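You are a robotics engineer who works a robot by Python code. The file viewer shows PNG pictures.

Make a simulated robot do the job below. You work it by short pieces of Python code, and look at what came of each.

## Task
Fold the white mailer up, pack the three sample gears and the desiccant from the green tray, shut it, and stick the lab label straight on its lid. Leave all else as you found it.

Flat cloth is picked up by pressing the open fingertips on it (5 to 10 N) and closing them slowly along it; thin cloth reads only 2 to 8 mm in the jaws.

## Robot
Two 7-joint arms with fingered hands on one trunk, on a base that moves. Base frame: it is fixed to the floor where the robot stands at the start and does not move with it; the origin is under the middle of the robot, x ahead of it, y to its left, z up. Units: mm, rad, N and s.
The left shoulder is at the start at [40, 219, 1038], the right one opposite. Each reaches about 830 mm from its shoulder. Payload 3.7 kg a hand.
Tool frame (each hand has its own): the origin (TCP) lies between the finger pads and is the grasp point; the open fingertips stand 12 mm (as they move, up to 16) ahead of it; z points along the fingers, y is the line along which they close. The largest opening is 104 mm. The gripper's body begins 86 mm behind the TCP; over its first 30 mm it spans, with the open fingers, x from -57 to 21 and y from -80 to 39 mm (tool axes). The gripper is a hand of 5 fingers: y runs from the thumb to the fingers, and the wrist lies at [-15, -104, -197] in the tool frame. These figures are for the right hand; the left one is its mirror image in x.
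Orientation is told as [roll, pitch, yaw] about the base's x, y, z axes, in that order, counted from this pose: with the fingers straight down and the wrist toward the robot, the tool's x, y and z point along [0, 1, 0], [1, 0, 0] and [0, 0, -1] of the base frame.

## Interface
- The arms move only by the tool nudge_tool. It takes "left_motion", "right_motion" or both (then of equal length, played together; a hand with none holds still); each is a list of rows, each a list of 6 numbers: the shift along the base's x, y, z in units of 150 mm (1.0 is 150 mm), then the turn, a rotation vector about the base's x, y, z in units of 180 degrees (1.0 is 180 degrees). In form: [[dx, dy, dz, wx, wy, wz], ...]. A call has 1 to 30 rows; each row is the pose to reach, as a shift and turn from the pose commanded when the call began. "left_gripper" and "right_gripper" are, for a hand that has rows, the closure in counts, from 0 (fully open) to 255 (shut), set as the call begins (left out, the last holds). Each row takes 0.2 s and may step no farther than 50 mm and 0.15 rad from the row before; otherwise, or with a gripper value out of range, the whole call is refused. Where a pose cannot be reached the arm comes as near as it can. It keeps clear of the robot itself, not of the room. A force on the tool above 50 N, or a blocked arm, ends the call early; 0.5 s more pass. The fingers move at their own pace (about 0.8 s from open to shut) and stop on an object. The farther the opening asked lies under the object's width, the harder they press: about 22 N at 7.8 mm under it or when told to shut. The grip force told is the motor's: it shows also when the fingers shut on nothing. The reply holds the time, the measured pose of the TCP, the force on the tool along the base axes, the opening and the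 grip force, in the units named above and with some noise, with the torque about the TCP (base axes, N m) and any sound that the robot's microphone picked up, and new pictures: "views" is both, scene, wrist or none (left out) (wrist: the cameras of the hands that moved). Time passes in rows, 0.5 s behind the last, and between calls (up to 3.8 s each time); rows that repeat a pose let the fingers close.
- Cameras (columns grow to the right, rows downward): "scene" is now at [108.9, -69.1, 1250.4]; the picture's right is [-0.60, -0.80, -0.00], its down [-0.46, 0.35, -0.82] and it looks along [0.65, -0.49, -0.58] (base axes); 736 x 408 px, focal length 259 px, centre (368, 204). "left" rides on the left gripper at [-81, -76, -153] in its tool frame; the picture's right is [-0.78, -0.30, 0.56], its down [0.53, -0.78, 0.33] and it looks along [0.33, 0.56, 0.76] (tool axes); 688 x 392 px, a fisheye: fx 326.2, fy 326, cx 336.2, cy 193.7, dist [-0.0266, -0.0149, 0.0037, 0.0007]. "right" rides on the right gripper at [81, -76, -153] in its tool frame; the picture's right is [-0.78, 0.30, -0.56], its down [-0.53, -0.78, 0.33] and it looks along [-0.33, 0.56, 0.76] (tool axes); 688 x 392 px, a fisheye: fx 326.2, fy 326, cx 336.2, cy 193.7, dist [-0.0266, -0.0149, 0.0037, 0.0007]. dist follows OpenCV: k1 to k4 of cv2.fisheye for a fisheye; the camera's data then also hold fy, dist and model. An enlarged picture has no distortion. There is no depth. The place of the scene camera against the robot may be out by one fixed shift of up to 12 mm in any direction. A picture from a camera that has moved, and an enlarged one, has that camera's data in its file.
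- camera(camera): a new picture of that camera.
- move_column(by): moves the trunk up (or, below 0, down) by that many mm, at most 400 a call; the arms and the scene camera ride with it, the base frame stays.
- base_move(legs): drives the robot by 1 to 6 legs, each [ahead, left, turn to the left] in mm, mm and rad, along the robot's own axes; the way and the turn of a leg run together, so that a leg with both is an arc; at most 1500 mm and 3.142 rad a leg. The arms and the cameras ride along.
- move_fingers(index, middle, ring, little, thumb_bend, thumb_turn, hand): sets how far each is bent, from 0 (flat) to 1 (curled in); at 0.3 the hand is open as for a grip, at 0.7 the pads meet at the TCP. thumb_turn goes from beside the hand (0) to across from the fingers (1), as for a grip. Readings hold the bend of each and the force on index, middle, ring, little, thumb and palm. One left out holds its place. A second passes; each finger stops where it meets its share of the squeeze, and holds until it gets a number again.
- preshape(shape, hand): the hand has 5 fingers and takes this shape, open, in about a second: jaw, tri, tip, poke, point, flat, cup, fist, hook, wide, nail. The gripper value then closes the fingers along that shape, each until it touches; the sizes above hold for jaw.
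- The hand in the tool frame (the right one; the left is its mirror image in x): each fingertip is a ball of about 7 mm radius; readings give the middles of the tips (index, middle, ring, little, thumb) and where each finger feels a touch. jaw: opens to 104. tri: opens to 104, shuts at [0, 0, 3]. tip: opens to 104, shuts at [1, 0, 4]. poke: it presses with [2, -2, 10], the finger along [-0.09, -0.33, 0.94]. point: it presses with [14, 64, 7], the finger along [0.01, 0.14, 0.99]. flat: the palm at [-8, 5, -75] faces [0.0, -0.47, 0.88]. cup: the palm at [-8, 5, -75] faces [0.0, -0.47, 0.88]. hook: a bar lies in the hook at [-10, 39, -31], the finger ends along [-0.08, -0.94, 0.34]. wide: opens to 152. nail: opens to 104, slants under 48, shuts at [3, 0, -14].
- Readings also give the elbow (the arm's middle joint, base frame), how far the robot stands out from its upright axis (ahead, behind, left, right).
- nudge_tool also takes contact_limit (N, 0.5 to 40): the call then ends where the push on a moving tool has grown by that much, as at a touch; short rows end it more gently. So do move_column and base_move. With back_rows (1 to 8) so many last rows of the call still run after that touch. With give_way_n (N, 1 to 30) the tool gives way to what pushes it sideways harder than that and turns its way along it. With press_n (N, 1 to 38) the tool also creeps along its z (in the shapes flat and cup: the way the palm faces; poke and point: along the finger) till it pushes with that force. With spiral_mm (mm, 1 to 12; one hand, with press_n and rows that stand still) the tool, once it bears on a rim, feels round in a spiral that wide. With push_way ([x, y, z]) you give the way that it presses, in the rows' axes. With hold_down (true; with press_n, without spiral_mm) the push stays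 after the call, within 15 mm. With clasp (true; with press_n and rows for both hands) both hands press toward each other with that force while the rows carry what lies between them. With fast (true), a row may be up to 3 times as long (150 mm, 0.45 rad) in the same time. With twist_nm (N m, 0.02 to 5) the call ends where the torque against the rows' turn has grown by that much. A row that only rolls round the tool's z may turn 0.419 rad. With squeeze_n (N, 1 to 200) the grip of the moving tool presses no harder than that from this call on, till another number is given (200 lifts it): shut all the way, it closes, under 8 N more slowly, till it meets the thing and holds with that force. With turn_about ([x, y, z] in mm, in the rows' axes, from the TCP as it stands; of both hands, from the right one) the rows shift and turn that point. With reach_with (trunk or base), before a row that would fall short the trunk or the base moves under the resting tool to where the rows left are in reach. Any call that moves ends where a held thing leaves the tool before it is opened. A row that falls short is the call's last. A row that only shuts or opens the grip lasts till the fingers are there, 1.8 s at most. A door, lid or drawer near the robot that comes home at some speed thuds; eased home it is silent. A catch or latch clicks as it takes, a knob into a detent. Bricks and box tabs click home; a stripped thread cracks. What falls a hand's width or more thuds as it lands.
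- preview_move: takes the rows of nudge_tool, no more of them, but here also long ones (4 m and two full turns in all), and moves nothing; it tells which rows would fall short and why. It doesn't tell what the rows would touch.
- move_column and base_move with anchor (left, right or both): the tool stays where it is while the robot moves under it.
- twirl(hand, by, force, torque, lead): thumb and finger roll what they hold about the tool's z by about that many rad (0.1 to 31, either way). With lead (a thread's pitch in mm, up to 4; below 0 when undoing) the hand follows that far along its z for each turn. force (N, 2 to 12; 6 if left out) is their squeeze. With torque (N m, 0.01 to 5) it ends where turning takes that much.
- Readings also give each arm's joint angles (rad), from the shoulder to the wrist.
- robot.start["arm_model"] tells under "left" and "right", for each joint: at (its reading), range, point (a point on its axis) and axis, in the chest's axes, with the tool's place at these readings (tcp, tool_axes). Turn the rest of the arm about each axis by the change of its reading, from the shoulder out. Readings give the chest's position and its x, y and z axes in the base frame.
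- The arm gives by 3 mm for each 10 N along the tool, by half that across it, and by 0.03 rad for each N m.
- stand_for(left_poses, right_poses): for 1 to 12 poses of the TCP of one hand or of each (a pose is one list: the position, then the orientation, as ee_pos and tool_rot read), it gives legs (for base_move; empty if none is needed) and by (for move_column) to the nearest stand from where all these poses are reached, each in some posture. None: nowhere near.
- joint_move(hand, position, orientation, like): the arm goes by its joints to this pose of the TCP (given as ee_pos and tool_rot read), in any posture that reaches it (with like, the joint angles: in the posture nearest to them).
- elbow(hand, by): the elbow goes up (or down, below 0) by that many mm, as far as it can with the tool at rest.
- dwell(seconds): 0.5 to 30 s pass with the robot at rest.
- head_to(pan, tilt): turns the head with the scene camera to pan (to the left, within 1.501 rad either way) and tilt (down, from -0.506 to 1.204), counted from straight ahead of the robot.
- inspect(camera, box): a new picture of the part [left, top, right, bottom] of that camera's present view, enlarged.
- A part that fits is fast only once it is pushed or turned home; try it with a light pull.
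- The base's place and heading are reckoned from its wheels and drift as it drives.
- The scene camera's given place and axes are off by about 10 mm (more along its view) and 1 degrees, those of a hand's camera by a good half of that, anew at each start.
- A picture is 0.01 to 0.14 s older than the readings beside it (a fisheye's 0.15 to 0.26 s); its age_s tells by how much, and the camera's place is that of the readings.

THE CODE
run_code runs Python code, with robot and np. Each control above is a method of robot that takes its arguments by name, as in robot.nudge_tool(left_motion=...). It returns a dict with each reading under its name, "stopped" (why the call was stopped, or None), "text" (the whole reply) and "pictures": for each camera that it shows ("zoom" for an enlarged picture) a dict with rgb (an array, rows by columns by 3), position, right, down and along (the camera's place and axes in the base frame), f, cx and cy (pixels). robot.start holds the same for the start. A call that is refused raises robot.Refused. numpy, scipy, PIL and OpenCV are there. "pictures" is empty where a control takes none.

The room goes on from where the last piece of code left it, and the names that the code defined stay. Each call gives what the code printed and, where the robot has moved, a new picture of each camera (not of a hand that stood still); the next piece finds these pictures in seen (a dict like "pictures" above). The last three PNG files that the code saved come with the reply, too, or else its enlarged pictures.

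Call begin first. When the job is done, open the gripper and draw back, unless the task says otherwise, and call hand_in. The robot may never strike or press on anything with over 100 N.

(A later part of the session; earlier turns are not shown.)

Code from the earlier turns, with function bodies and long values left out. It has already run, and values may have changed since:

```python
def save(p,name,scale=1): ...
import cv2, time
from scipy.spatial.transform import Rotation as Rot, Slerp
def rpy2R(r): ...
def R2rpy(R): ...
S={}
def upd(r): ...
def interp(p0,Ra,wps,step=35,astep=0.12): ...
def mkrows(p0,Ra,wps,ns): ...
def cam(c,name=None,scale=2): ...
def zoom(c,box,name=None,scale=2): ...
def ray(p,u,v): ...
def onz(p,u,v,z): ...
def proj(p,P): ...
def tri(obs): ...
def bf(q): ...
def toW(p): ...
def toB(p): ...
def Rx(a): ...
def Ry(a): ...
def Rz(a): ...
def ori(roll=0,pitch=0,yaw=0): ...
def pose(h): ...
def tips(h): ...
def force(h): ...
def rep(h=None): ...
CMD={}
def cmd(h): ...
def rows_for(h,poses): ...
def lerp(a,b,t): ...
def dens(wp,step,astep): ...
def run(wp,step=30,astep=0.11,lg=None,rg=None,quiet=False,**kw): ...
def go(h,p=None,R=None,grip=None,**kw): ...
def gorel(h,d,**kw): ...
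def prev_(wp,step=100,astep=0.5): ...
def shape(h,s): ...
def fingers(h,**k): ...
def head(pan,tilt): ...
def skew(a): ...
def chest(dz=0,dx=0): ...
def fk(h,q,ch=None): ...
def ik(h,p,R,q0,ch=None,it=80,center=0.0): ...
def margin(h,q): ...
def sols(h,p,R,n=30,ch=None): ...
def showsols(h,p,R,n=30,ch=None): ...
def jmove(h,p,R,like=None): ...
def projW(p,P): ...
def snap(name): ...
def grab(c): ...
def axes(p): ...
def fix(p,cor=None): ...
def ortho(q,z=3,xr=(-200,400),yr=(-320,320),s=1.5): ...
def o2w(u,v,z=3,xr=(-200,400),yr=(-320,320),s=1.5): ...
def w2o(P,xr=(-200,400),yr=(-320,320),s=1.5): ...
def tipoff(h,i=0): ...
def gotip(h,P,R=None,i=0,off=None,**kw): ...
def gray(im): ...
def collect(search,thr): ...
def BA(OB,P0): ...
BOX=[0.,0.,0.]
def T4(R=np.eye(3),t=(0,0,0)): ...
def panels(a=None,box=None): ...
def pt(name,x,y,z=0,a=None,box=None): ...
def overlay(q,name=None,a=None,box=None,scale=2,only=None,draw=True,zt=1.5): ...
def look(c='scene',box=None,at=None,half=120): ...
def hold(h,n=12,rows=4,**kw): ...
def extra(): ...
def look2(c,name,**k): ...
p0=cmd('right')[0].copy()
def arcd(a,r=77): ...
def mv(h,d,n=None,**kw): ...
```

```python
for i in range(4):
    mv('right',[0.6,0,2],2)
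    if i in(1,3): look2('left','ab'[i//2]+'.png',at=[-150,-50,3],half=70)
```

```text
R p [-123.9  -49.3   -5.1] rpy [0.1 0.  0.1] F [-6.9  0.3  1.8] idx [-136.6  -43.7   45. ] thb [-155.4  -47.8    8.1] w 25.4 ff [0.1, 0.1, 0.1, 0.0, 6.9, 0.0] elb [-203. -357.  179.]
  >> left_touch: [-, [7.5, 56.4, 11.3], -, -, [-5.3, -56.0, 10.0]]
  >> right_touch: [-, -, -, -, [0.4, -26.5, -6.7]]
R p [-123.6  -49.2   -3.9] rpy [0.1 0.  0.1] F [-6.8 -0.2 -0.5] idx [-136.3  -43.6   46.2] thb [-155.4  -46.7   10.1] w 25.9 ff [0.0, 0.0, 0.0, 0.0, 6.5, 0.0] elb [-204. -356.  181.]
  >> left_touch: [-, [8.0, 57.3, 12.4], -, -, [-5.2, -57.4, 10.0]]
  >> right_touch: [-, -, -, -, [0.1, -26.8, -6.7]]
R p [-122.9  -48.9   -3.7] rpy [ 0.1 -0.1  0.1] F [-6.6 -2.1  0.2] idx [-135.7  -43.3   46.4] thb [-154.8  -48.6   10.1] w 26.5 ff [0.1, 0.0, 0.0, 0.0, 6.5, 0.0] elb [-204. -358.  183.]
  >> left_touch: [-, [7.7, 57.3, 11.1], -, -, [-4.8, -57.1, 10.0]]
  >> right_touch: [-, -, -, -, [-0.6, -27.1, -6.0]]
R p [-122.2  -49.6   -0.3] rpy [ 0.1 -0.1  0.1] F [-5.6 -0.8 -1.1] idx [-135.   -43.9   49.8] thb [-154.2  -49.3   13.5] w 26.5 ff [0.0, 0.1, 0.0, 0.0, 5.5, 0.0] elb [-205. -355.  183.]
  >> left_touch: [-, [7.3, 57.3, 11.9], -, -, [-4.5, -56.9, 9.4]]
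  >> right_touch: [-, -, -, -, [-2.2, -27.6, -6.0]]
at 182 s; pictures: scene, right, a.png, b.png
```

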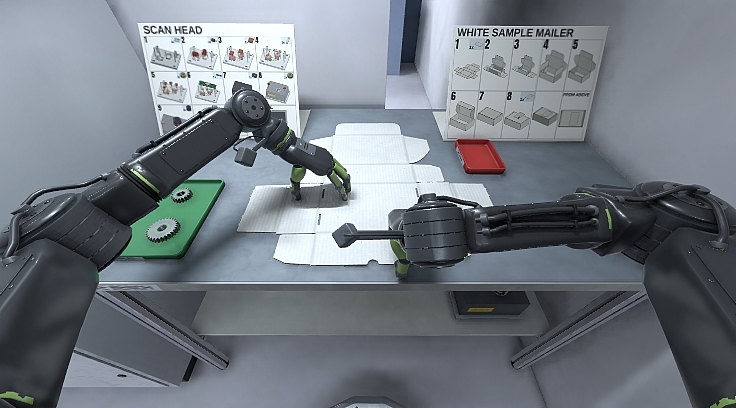

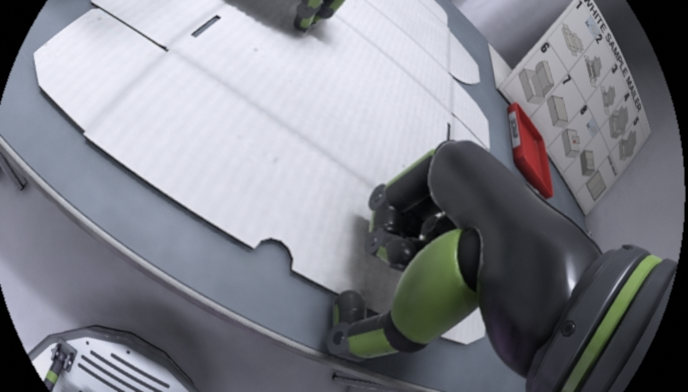

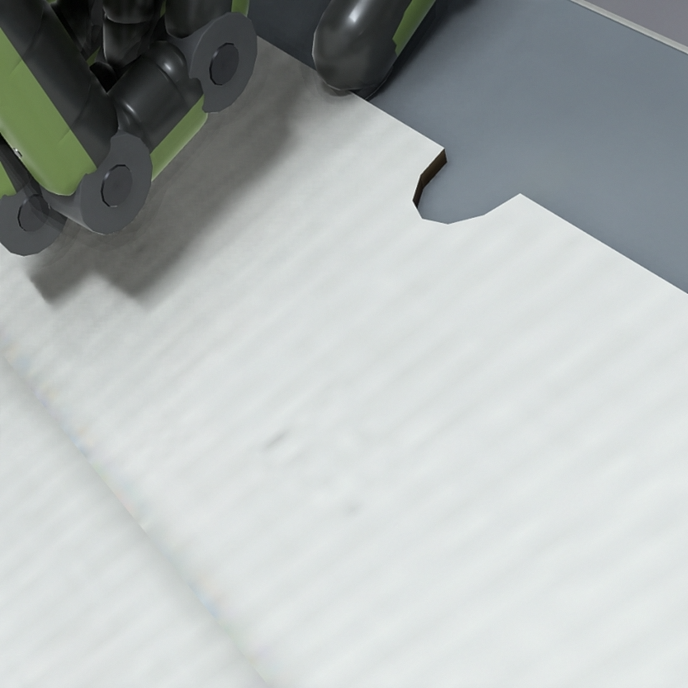

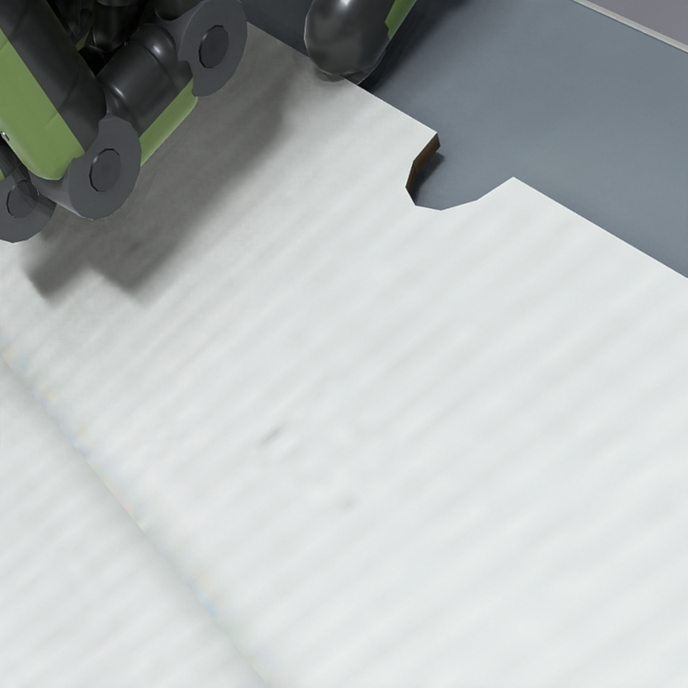

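```python
def favg(h,t=0.5):
    upd(robot.dwell(seconds=t));return force(h)
hinge=np.array([-72.5,0,2.]);noff=np.array([-1.5,-27,-6.5])
def nailp(h): p,R=cmd(h);return p+R@noff
for a in (8,13,19,26,34,42,50):
    n=nailp('right');v=n-hinge;r_=np.hypot(v[0],v[2]);a0=np.degrees(np.arctan2(v[2],-v[0]))
    F=favg('right');er=np.array([v[0],0,v[2]])/r_;et=np.array([er[2],0,-er[0]])
    print('a',round(a0,1),'r',round(r_,1),'Fr',round(F@er,2),'Ft',round(F@et,2))
    if F@er<1.5: break
    r2=r_+np.clip((F@er-6.5)*0.4,-1.5,1.5)
    p,R=cmd('right');wp=[]
    for t in(1/3,2/3,1):
        aa=np.radians(a0+(a-a0)*t);rr=r_+(r2-r_)*t
        wp.append((p+np.array([hinge[0]-rr*np.cos(aa),n[1],hinge[2]+rr*np.sin(aa)])-n,R))
    run({'right':wp},quiet=True)
rep()
q=look(at=[-100,60,20],half=130);overlay(q,'a.png',a={'front':50},only=['front','eFL','base','sL'])
```

```text
a 4.4 r 77.1 Fr 5.31 Ft -1.41
a 8.0 r 76.6 Fr 5.35 Ft -2.06
a 13.0 r 76.2 Fr 0.52 Ft -0.22
L p [ 27.2 114.4  14.5] rpy [  0.4  -1.  -89.6] F [ 0.  -0.6 11.9] idx [21.8 59.  11.2] thb [ 24.7 166.3  12.1] w 87.8 ff [0.0, 8.6, 0.0, 0.1, 2.9, 0.0] elb [-205.  378.  167.]
R p [-117.3  -50.8   12.6] rpy [ 0.1 -0.3 -0.2] F [-0.6  0.4 -0.1] idx [-130.3  -45.2   62.6] thb [-147.5  -49.4   27.1] w 24.2 ff [0.0, 0.1, 0.1, 0.0, 0.1, 0.0] elb [-204. -356.  191.]
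  >> left_touch: [-, [8.9, 57.3, 12.2], -, -, [-4.1, -58.3, 9.8]]
at 192 s; pictures: scene, right, a.png
```

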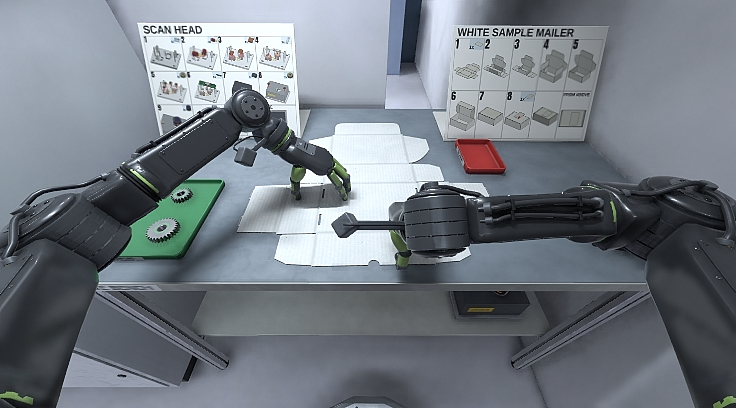

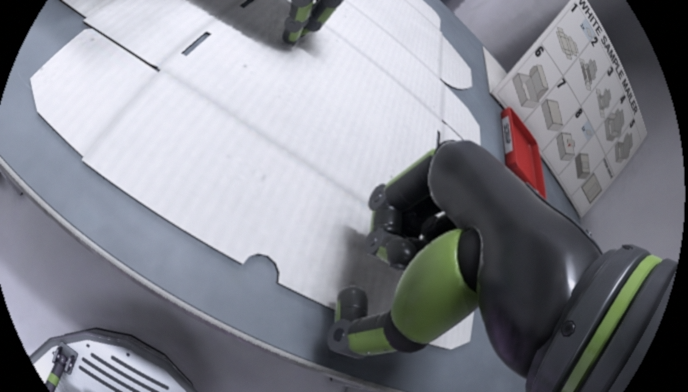

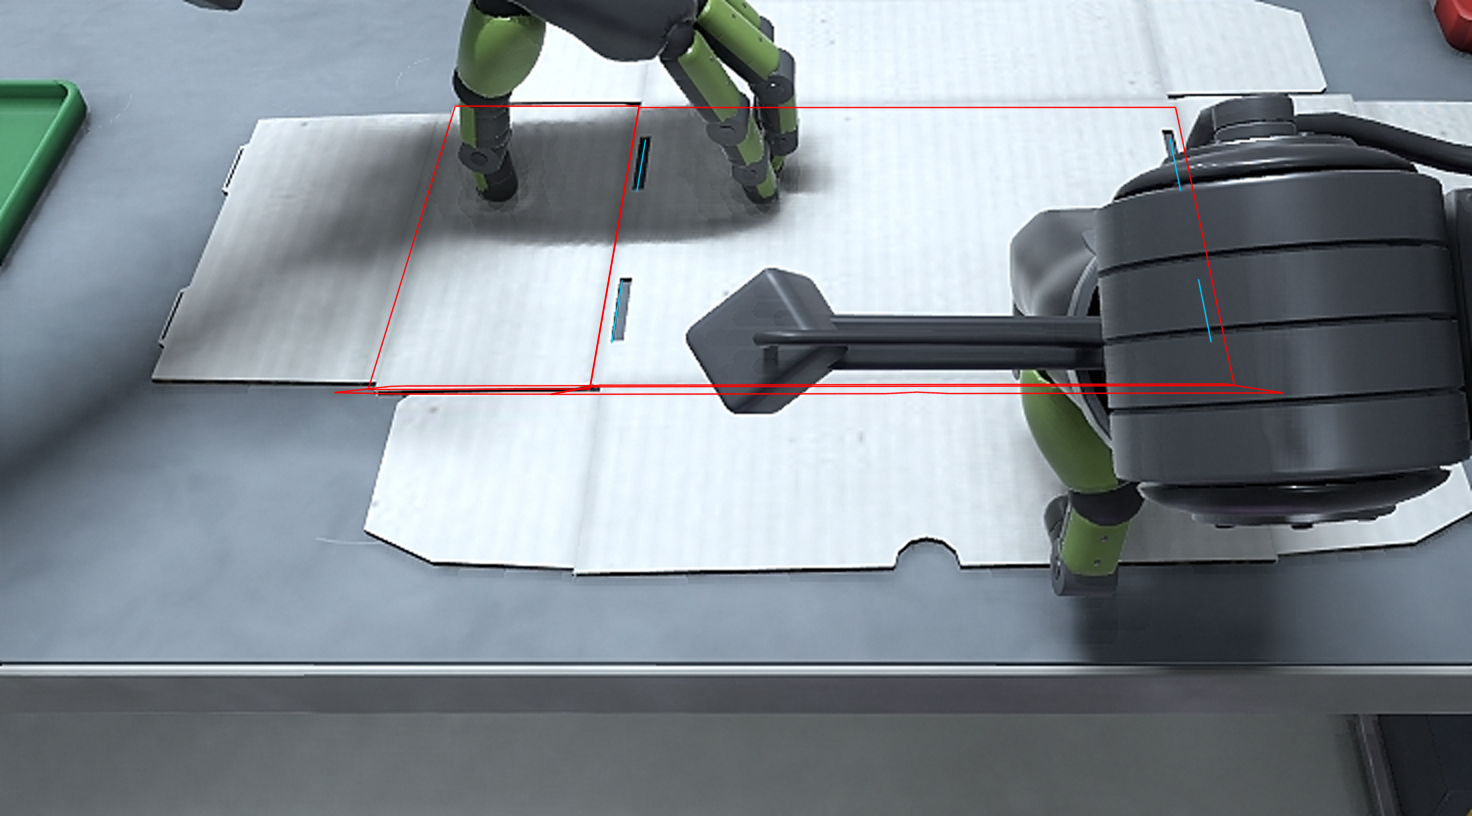

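```python
def locate(q,box=None,z=3,show=None):
    b=list(box or BOX);xr=(b[0]-130,b[0]+130);yr=(b[1]-170,b[1]+170)
    G=cv2.GaussianBlur(ortho(q,z,xr,yr,2).astype(np.float32).mean(2),(0,0),1)
    src=[];dst=[]
    for sx in(-1,1):
        for sy in(-1,1):
            P=pt('base',sx*40.3,sy*111.8,box=b);u,v=w2o(P,xr,yr,2);u,v=int(u),int(v)
            T=np.ones((91,41),np.float32);T[14:77,16:25]=0
            T=cv2.warpAffine(T,cv2.getRotationMatrix2D((20,45),b[2],1),(41,91),borderValue=1);T=cv2.GaussianBlur(T,(0,0),1.5)
            s=30;M=cv2.matchTemplate(G[v-45-s:v+46+s,u-20-s:u+21+s],T,cv2.TM_CCOEFF_NORMED);j,i=np.unravel_index(M.argmax(),M.shape)
            if M[j,i]>0.7: src.append([sx*40.3,sy*111.8]);dst.append(o2w(u+i-s,v+j-s,z,xr,yr,2)[:2])
    if len(src)<2: print('few slots',len(src));return None
    src=np.array(src);dst=np.array(dst);a=src-src.mean(0);d=dst-dst.mean(0)
    th=np.arctan2((a[:,0]*d[:,1]-a[:,1]*d[:,0]).sum(),(a*d).sum());Rm=Rz(np.degrees(th))[:2,:2];t=dst.mean(0)-Rm@src.mean(0)
    out=[float(t[0]),float(t[1]),float(np.degrees(th))];print('box',np.round(out,1),len(src),'res',np.abs(src@Rm.T+t-dst).max().round(1));return out
go('right',[-100,-60,70]);go('left',[25,115,45])
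shape('right','jaw');shape('left','jaw')
run({'left':[([0,115,35],ori(0,0,-90))],'right':[([0,-115,35],ori(0,0,90))]},lg=10,rg=10)
q=look(box=[270,150,480,280]);b=locate(q)
if b: BOX=b
overlay(q,'a.png')
```

```text
R p [-97.1 -61.2  71.2] rpy [ 0.1 -0.3 -0.1] F [-0.9 -0.6 -1. ] idx [-110.   -55.6  121.2] thb [-127.3  -59.8   85.7] w 24.2 ff [0.0, 0.0, 0.0, 0.0, 0.0, 0.0] elb [-205. -367.  223.]
  >> left_touch: [-, [8.4, 57.1, 10.8], -, -, [-2.7, -58.0, 10.5]]
L p [ 21.8 113.6  40.2] rpy [ -0.    0.1 -89.9] F [ 0.2 -0.1 -0.1] idx [16.  58.3 35.9] thb [ 21.6 170.1  38.2] w 92.9 ff [0.0, 0.0, 0.0, 0.0, 0.0, 0.0] elb [-203.  376.  175.]
jaw [0.33, 0.32, 0.34, 0.43, 0.34, 0.97] [[5.6, 55.1, 4.5], [-11.3, 56.3, 4.4], [-29.2, 54.3, 2.4], [-42.4, 46.0, -14.4], [1.3, -58.0, 1.2]]
jaw [0.3, 0.3, 0.3, 0.33, 0.35, 0.97] [[-6.3, 59.2, 2.7], [10.7, 58.9, 4.3], [27.2, 60.4, 1.2], [43.7, 54.4, -18.2], [0.2, -59.3, 1.0]]
L p [ -4.  114.8  28.4] rpy [ -0.6   1.1 -90. ] F [0.1 0.1 0.9] idx [-9.9 58.7 23.6] thb [ -4.2 172.6  27.4] w 96.8 ff [0.1, 0.0, 0.0, 0.0, 0.1, 0.0] elb [-218.  391.  173.]
R p [   1.  -116.3   34.8] rpy [ 0.1 -0.4 90.3] F [ 0.2 -0.   0.3] idx [ -4.4 -59.1  32. ] thb [   1.3 -175.    32.5] w 99.6 ff [0.1, 0.0, 0.0, 0.0, 0.1, 0.0] elb [-221. -388.  187.]
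few slots 0
at 203 s; pictures: scene, right, left, a.png
```

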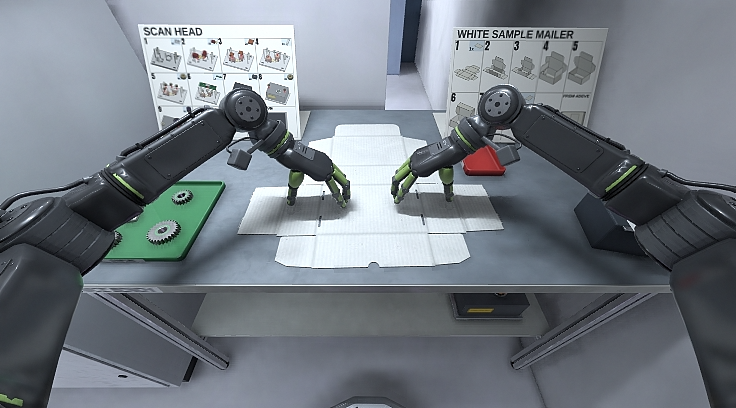

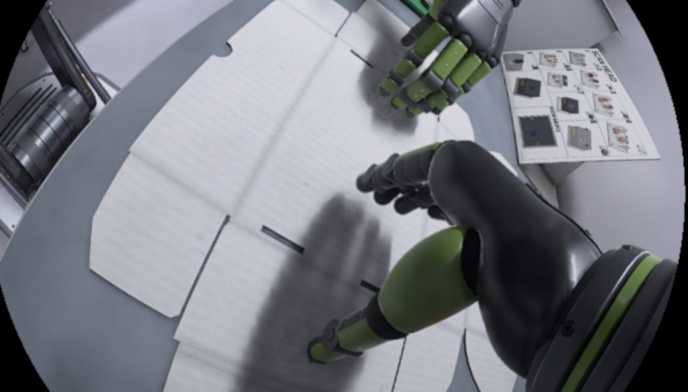

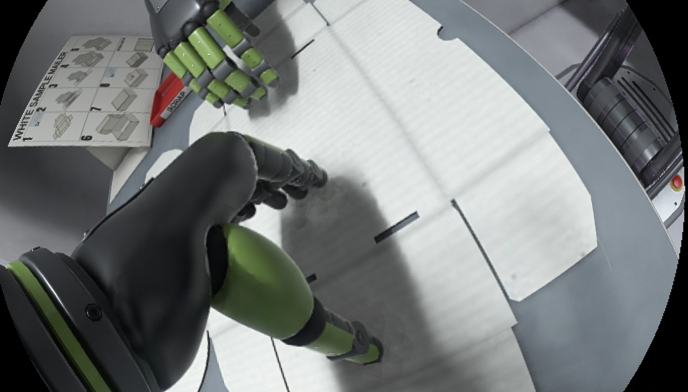

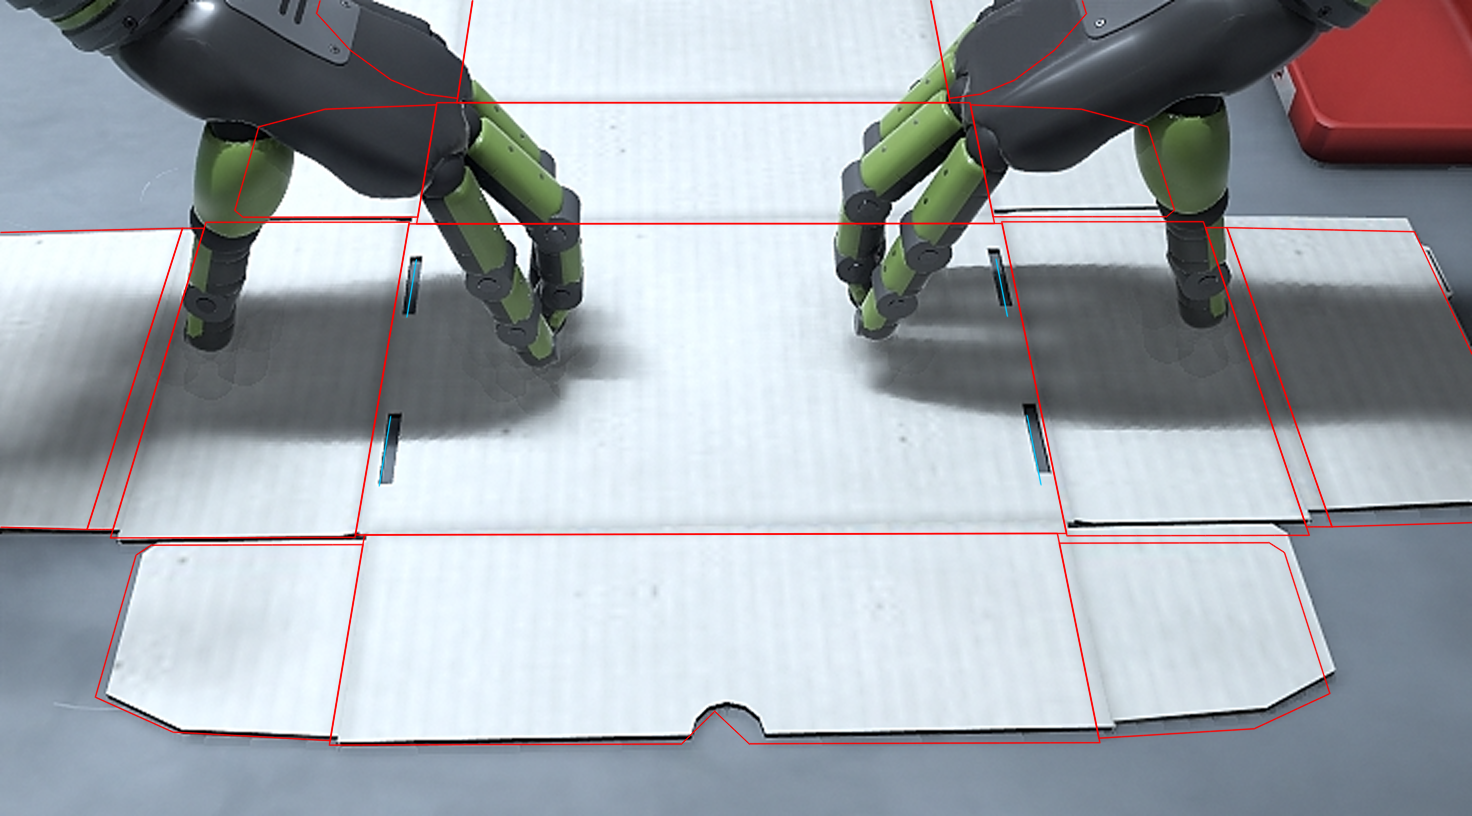

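```python
def locate(q,box=None,z=3,thr=0.5,s=30):
    b=list(box or BOX);xr=(b[0]-150,b[0]+150);yr=(b[1]-190,b[1]+190)
    G=np.log(cv2.GaussianBlur(ortho(q,z,xr,yr,2).astype(np.float32).mean(2),(0,0),1)+10)
    G=G-cv2.morphologyEx(G,cv2.MORPH_CLOSE,np.ones((21,21),np.uint8))
    src=[];dst=[];sc=[]
    for sx in(-1,1):
        for sy in(-1,1):
            P=pt('base',sx*40.3,sy*111.8,box=b);u,v=w2o(P,xr,yr,2);u,v=int(u),int(v)
            T=np.ones((91,41),np.float32);T[14:77,16:25]=0
            T=cv2.warpAffine(T,cv2.getRotationMatrix2D((20,45),b[2],1),(41,91),borderValue=1);T=cv2.GaussianBlur(T,(0,0),1.5)
            M=cv2.matchTemplate(G[v-45-s:v+46+s,u-20-s:u+21+s].astype(np.float32),T,cv2.TM_CCOEFF_NORMED);j,i=np.unravel_index(M.argmax(),M.shape);sc.append(round(float(M[j,i]),2))
            if M[j,i]>thr: src.append([sx*40.3,sy*111.8]);dst.append(o2w(u+i-s,v+j-s,z,xr,yr,2)[:2])
    if len(src)<2: print('few slots',sc);return None
    src=np.array(src);dst=np.array(dst);a=src-src.mean(0);d=dst-dst.mean(0)
    th=np.arctan2((a[:,0]*d[:,1]-a[:,1]*d[:,0]).sum(),(a*d).sum());Rm=Rz(np.degrees(th))[:2,:2];t=dst.mean(0)-Rm@src.mean(0)
    out=[float(t[0]),float(t[1]),float(np.degrees(th))];print('box',np.round(out,1),sc,'res',np.abs(src@Rm.T+t-dst).max().round(1));return out
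def sync(*hs,quiet=False):
    """in free air: make the real pose meet the wanted one"""
    want={h:cmd(h) for h in hs}
    Ps={h:[] for h in hs}
    for i in range(2):
        upd(robot.dwell(seconds=0.5))
        for h in hs: Ps[h].append(pose(h))
    wp={}
    for h in hs:
        m=lerp(Ps[h][0],Ps[h][1],0.5)
        if np.linalg.norm(m[0]-want[h][0])>1.5 or Rot.from_matrix(m[1]@want[h][1].T).magnitude()>0.012:
            CMD[h]=m;wp[h]=[want[h]]
    if wp: run(wp,quiet=quiet)
sync('left','right')
q=look(box=[270,150,480,280]);b=locate(q)
print(S['chest position'])
```

```text
L p [ -0.1 114.9  34.7] rpy [ -0.1   0.  -90.5] F [-0.3 -0.2  0.2] idx [-6.5 58.8 30.9] thb [  0.2 172.7  32.6] w 96.8 ff [0.0, 0.0, 0.1, 0.0, 0.0, 0.0] elb [-214.  391.  175.]
R p [   1.9 -114.3   34.8] rpy [ 0.2  0.2 90.1] F [-0.  -0.1  0.6] idx [ -3.4 -57.1  31.4] thb [   2.  -173.    33.1] w 99.6 ff [0.1, 0.0, 0.1, 0.0, 0.0, 0.0] elb [-223. -386.  187.]
box [ 3.8 -0.9  1. ] [0.91, 0.9, 0.87, 0.85] res 0.3
[86.6, 73.9, 1052.4]
at 205 s; pictures: scene, left, 204_zoom.png
```

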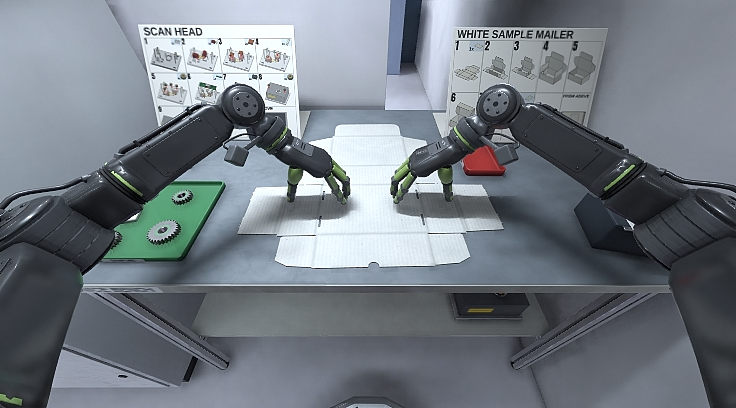

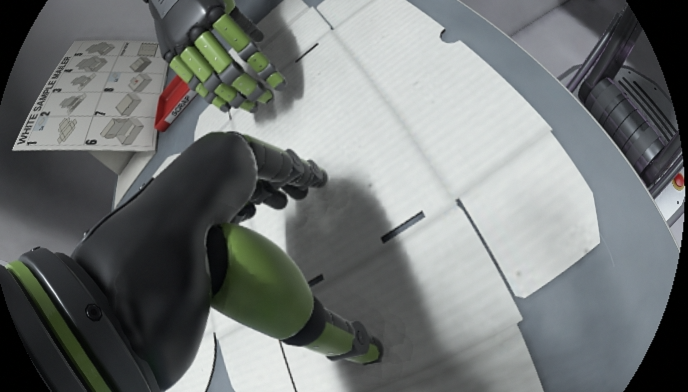

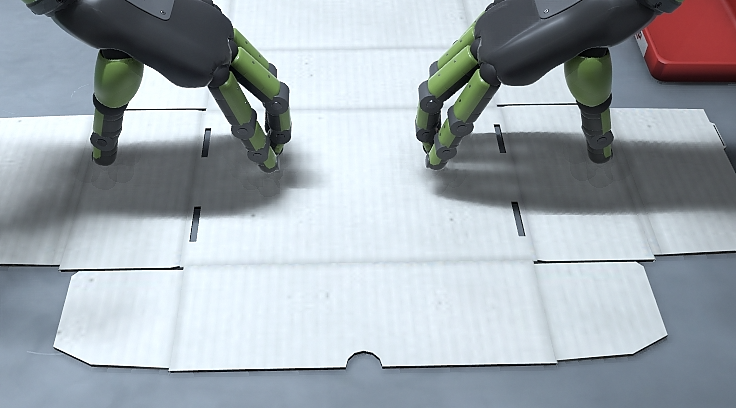

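```python
BOX=b
run({'left':[([0,115,17],None)],'right':[([0,-115,17],None)]},step=10)
run({'left':[(None,None)]*3,'right':[(None,None)]*3},press_n=5)
pl,pr=cmd('left')[0],cmd('right')[0]
run({'left':[(pl+[-66,0,0],None)],'right':[(pr+[-70,0,0],None)]},step=6,press_n=5)
BOX[0]-=66;BOX[2]=0
q=look(box=[260,170,490,310]);b=locate(q,s=40)
if b: BOX=b
overlay(q,'a.png')
```

```text
L p [  0.1 113.6  17.6] rpy [ -0.2   0.  -90.5] F [ 0.5 -0.6  0.1] idx [-6.3 57.5 13.8] thb [  0.4 171.4  15.5] w 96.8 ff [0.0, 0.0, 0.0, 0.0, 0.1, 0.0] elb [-218.  391.  167.]
R p [   0.6 -113.3   15.8] rpy [ 0.1  0.2 90.1] F [ 0.9 -0.  -0.7] idx [ -4.7 -56.2  12.4] thb [   0.7 -172.    14.1] w 99.6 ff [0.0, 0.0, 0.1, 0.0, 0.1, 0.0] elb [-224. -387.  178.]
L p [ -0.3 115.5  14.4] rpy [  0.1  -0.2 -90.6] F [0.5 0.6 4.2] idx [-6.7 59.3 10.8] thb [  0.1 173.3  12.1] w 96.2 ff [0.1, 4.0, 0.1, 0.0, 0.0, 0.1] elb [-220.  393.  163.]
R p [   0.8 -113.9   14.6] rpy [ 0.1 -0.2 90.1] F [-0.4 -0.7  4.3] idx [ -4.5 -56.7  11.6] thb [   0.9 -172.6   12.5] w 99.1 ff [0.0, 4.2, 0.0, 0.0, 0.0, 0.0] elb [-224. -389.  176.]
  >> left_touch: [-, [9.1, 58.6, 11.4], -, -, -]
  >> right_touch: [-, [-8.9, 58.9, 10.8], -, -, -]
L p [-62.7 113.6  14.2] rpy [  0.5  -0.7 -90. ] F [ 2. -0.  5.] idx [-68.5  57.4  11. ] thb [-62.9 171.4  11.4] w 96.7 ff [0.0, 5.8, 0.0, 0.0, 0.0, 0.1] elb [-249.  428.  157.]
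R p [ -66.9 -114.1   15.8] rpy [-0.3 -0.5 89.6] F [1.8 0.1 5.6] idx [-71.8 -56.9  13.1] thb [ -67.3 -172.8   13.4] w 99.2 ff [0.1, 5.1, 0.0, 0.1, 0.0, 0.0] elb [-255. -429.  172.]
  >> left_touch: [-, [8.3, 59.0, 12.2], -, -, -]
  >> right_touch: [-, [-7.5, 58.8, 12.3], -, -, -]
box [-79.4  -2.5   0.8] [0.81, 0.76, 0.89, 0.94] res 3.1
at 210 s; pictures: scene, right, left, a.png
```

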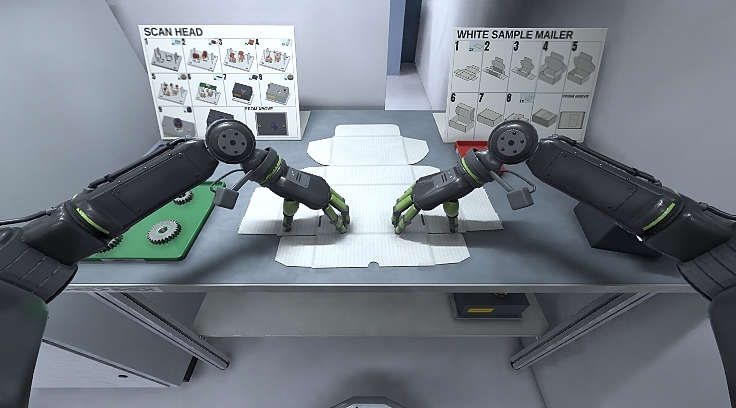

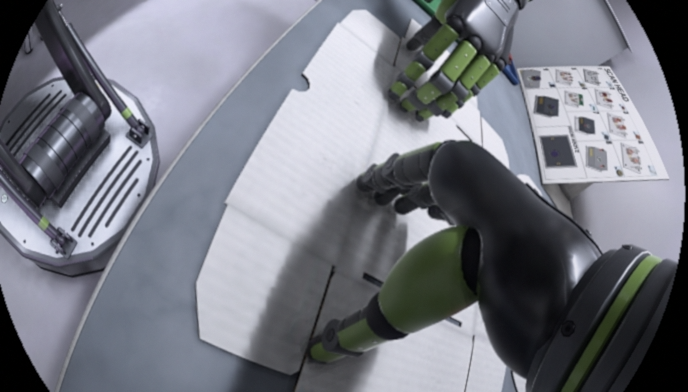

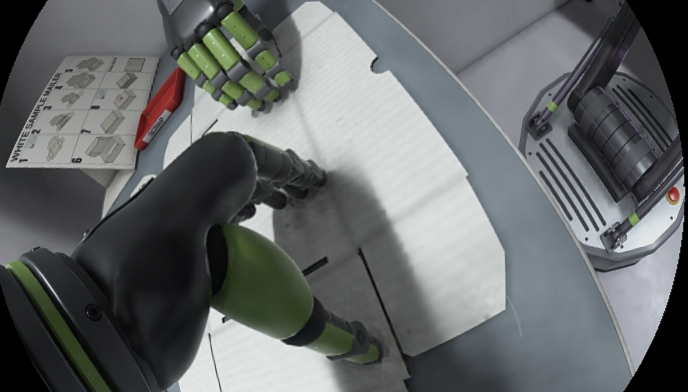

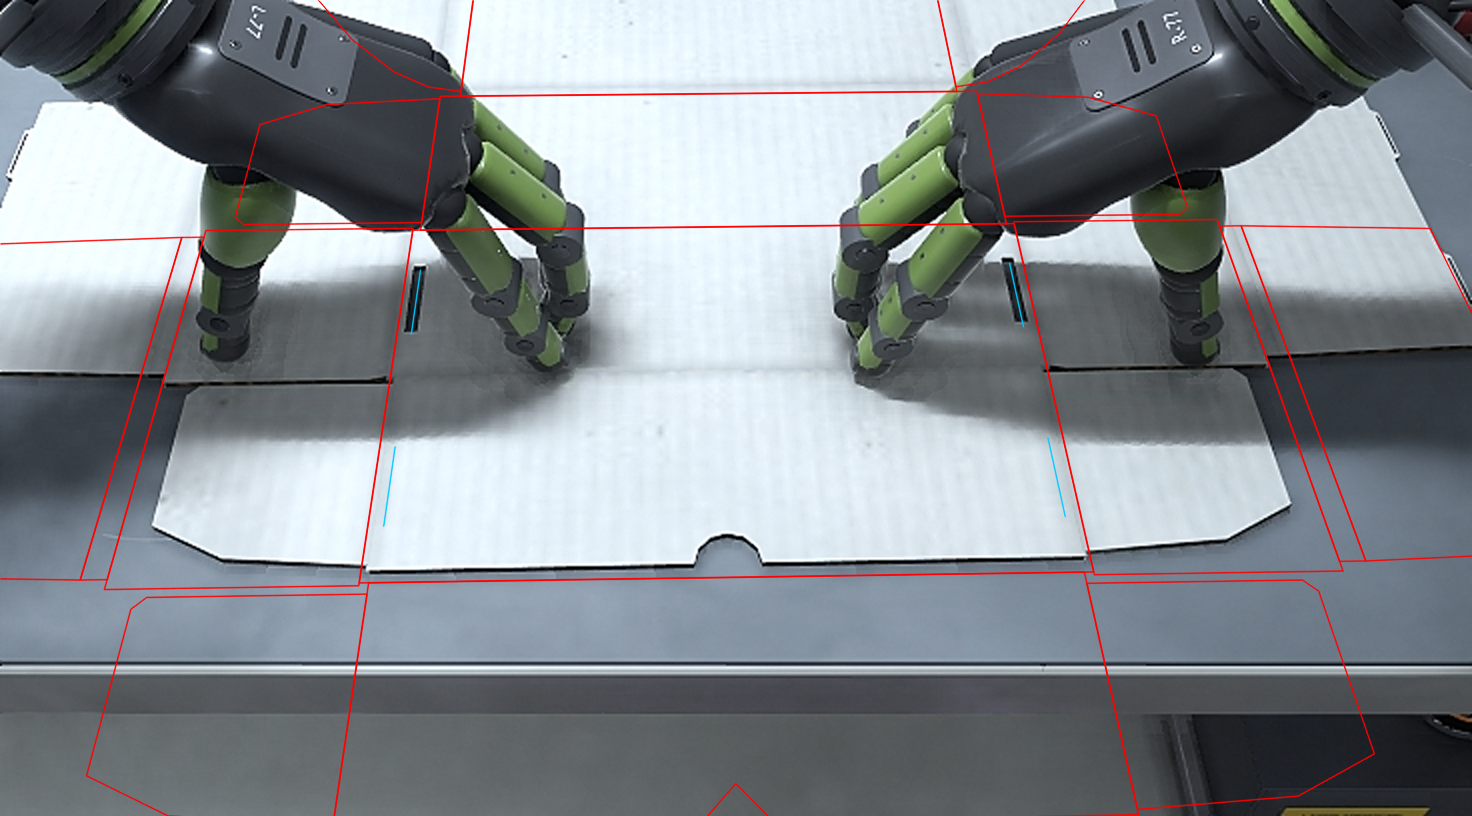

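```python
BOX=[3.8,-0.9,1.0]
run({'left':[([-30,115,50],ori(0,0,-90))],'right':[([-30,-115,50],ori(0,0,90))]})
shape('left','wide');shape('right','wide')
run({'left':[([10,130,25],None)],'right':[([10,-130,25],None)]});sync('left','right')
print(tips('left'),tips('right'))
q=look(box=[250,140,500,280]);overlay(q,'a.png',draw=False)
```

```text
L p [-31.5 115.5  48.1] rpy [ -0.6   0.6 -90. ] F [ 0.1  0.4 -0.2] idx [-37.5  59.4  43.8] thb [-31.7 173.4  46.6] w 96.0 ff [0.0, 0.0, 0.1, 0.1, 0.1, 0.0] elb [-229.  410.  174.]
R p [ -33.1 -114.6   44.6] rpy [ 0.3  0.8 90.3] F [ 0.  -0.8 -0.3] idx [-38.6 -57.5  40.6] thb [ -32.8 -173.3   43.5] w 98.7 ff [0.0, 0.0, 0.1, 0.1, 0.1, 0.0] elb [-236. -407.  187.]
wide [0.15, 0.16, 0.15, 0.03, 0.0, 1.0] [[-5.5, 82.2, -14.5], [10.8, 81.9, -12.7], [27.3, 81.2, -15.1], [44.5, 75.3, -34.3], [-0.3, -82.8, -15.3]]
wide [0.15, 0.16, 0.15, 0.02, 0.0, 1.0] [[6.6, 81.6, -14.6], [-11.1, 81.8, -12.2], [-27.2, 80.8, -15.0], [-45.1, 75.8, -36.1], [-0.6, -84.5, -14.3]]
L p [  7.2 132.   21.6] rpy [ -0.6   0.5 -90. ] F [ 0.2 -0.8 -0.1] idx [ 1.8 49.7 35.5] thb [  7.2 215.7  37.4] w 151.7 ff [0.1, 0.1, 0.1, 0.0, 0.1, 0.0] elb [-217.  391.  165.]
R p [   7.2 -131.4   19.2] rpy [ 0.3  0.7 90.3] F [-0.4  0.6 -0.2] idx [  0.2 -49.7  32.9] thb [   7.5 -214.9   36.3] w 151.7 ff [0.1, 0.0, 0.1, 0.0, 0.0, 0.0] elb [-224. -389.  177.]
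L p [ 10.8 127.9  25.9] rpy [ -0.2  -0.1 -90. ] F [-0.3  0.5 -0.6] idx [ 5.4 45.7 40.6] thb [ 10.7 211.7  40.8] w 151.7 ff [0.1, 0.1, 0.0, 0.0, 0.0, 0.0] elb [-214.  389.  166.]
R p [  10.4 -128.9   24.8] rpy [ 0.1 -0.1 90.1] F [ 0.5  0.1 -0.2] idx [  3.7 -47.3  39.6] thb [  10.3 -212.6   40.7] w 151.7 ff [0.1, 0.0, 0.0, 0.0, 0.0, 0.0] elb [-224. -385.  180.]
[[  5.399  45.708  40.581]
 [ 22.297  45.209  39.731]
 [ 38.505  45.217  42.482]
 [ 56.16   51.757  61.117]
 [ 10.674 211.71   40.833]] [[   3.66   -47.291   39.57 ]
 [  20.856  -45.761   38.056]
 [  38.659  -45.041   41.839]
 [  56.389  -50.656   63.31 ]
 [  10.321 -212.584   40.733]]
at 215 s; pictures: scene, right, left, a.png
```

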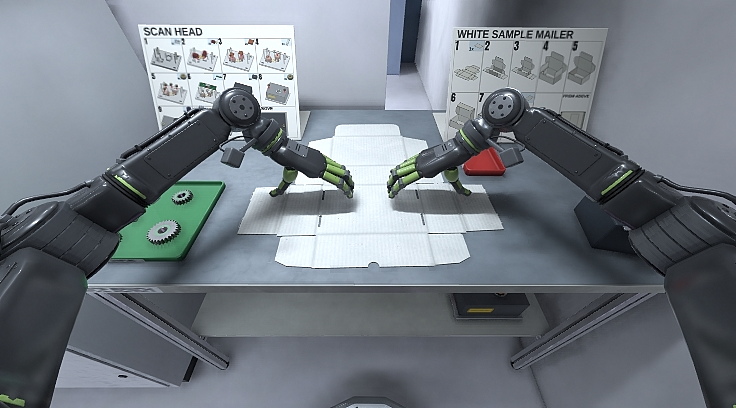

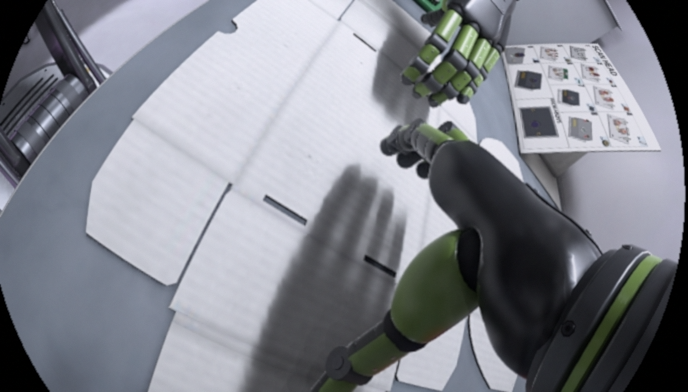

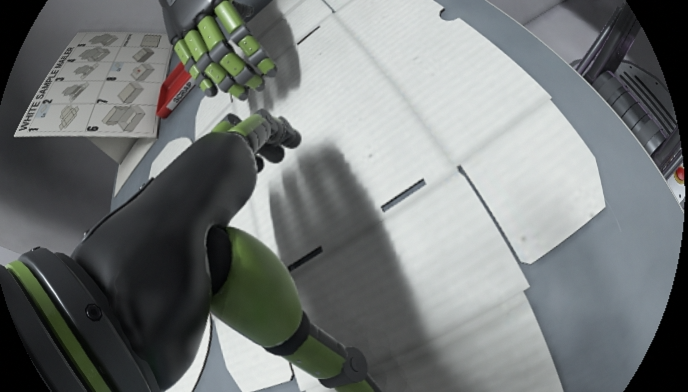

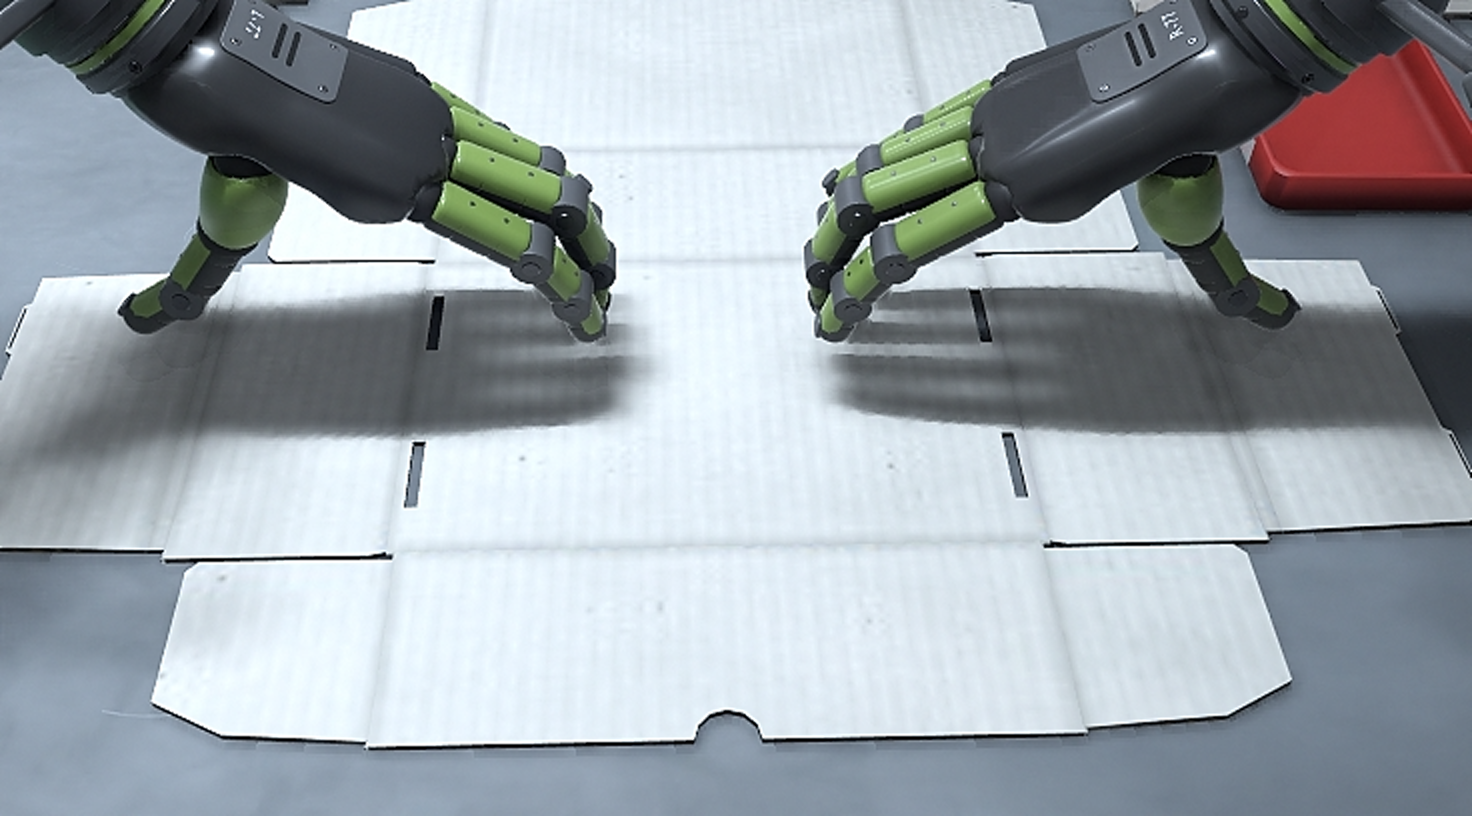

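```python
run({'left':[([10,130,2],None)],'right':[([10,-130,2],None)]},step=10)
run({'left':[(None,None)]*3,'right':[(None,None)]*3},press_n=6)
pl,pr=cmd('left')[0],cmd('right')[0]
run({'left':[(pl+[-23,0,0],None)],'right':[(pr+[-27,0,0],None)]},step=5,press_n=6)
q=look(box=[250,150,500,300]);b=locate(q,box=[-10,-1,0.5],s=44)
if b: BOX=b
overlay(q,'a.png')
```

```text
L p [ 10.  127.6   2.6] rpy [ -0.2  -0.1 -90. ] F [-0.7 -0.5 -0.5] idx [ 4.6 45.4 17.2] thb [  9.8 211.4  17.6] w 151.7 ff [0.1, 0.0, 0.1, 0.0, 0.1, 0.0] elb [-221.  389.  153.]
R p [  10.6 -128.7    2.3] rpy [ 0.1 -0.1 90.2] F [ 0.4 -0.6 -0.8] idx [  3.7 -47.1  17. ] thb [  10.7 -212.4   18.3] w 151.7 ff [0.0, 0.1, 0.0, 0.0, 0.0, 0.1] elb [-223. -388.  172.]
L p [ 10.3 127.2  -3.8] rpy [  0.1  -0.3 -90. ] F [-0.4  1.4  2.3] idx [ 4.7 45.1 11.2] thb [ 10.1 211.1  10.8] w 151.8 ff [0.0, 2.3, 0.1, 0.0, 0.4, 0.1] elb [-220.  388.  150.]
R p [  11.5 -127.6   -3.3] rpy [ 0.1 -0.2 90. ] F [ 0.7 -0.2  2.1] idx [  4.9 -46.   11.6] thb [  11.4 -211.3   12.5] w 151.7 ff [0.1, 1.0, 0.1, 0.0, 0.0, 0.0] elb [-226. -386.  167.]
  >> left_touch: [-, [9.1, 87.1, -6.0], -, -, [-0.4, -83.3, -7.0]]
  >> right_touch: [-, [-8.3, 88.3, -6.9], -, -, -]
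L p [-10.8 128.4  -3.8] rpy [  0.1  -0.7 -89.9] F [ 2.2 -1.5  5.9] idx [-16.2  46.3  11.8] thb [-10.9 212.6  10.6] w 151.8 ff [0.0, 4.0, 0.1, 0.0, 2.0, 0.0] elb [-234.  404.  145.]
R p [ -14.7 -127.3   -5.2] rpy [-0.4 -0.6 90. ] F [2.6 0.8 6.8] idx [-21.4 -45.8  10.3] thb [ -15.3 -211.6    8.8] w 151.7 ff [0.0, 4.2, 0.0, 0.0, 2.2, 0.1] elb [-242. -409.  163.]
  >> left_touch: [-, [9.0, 88.7, -7.3], -, -, [-0.1, -83.4, -8.9]]
  >> right_touch: [-, [-9.2, 88.0, -7.3], -, -, [0.5, -84.4, -9.9]]
box [ 3.8 -0.8  1. ] [0.93, 0.93, 0.3, 0.47] res 0.2
at 220 s; pictures: scene, right, left, a.png
```

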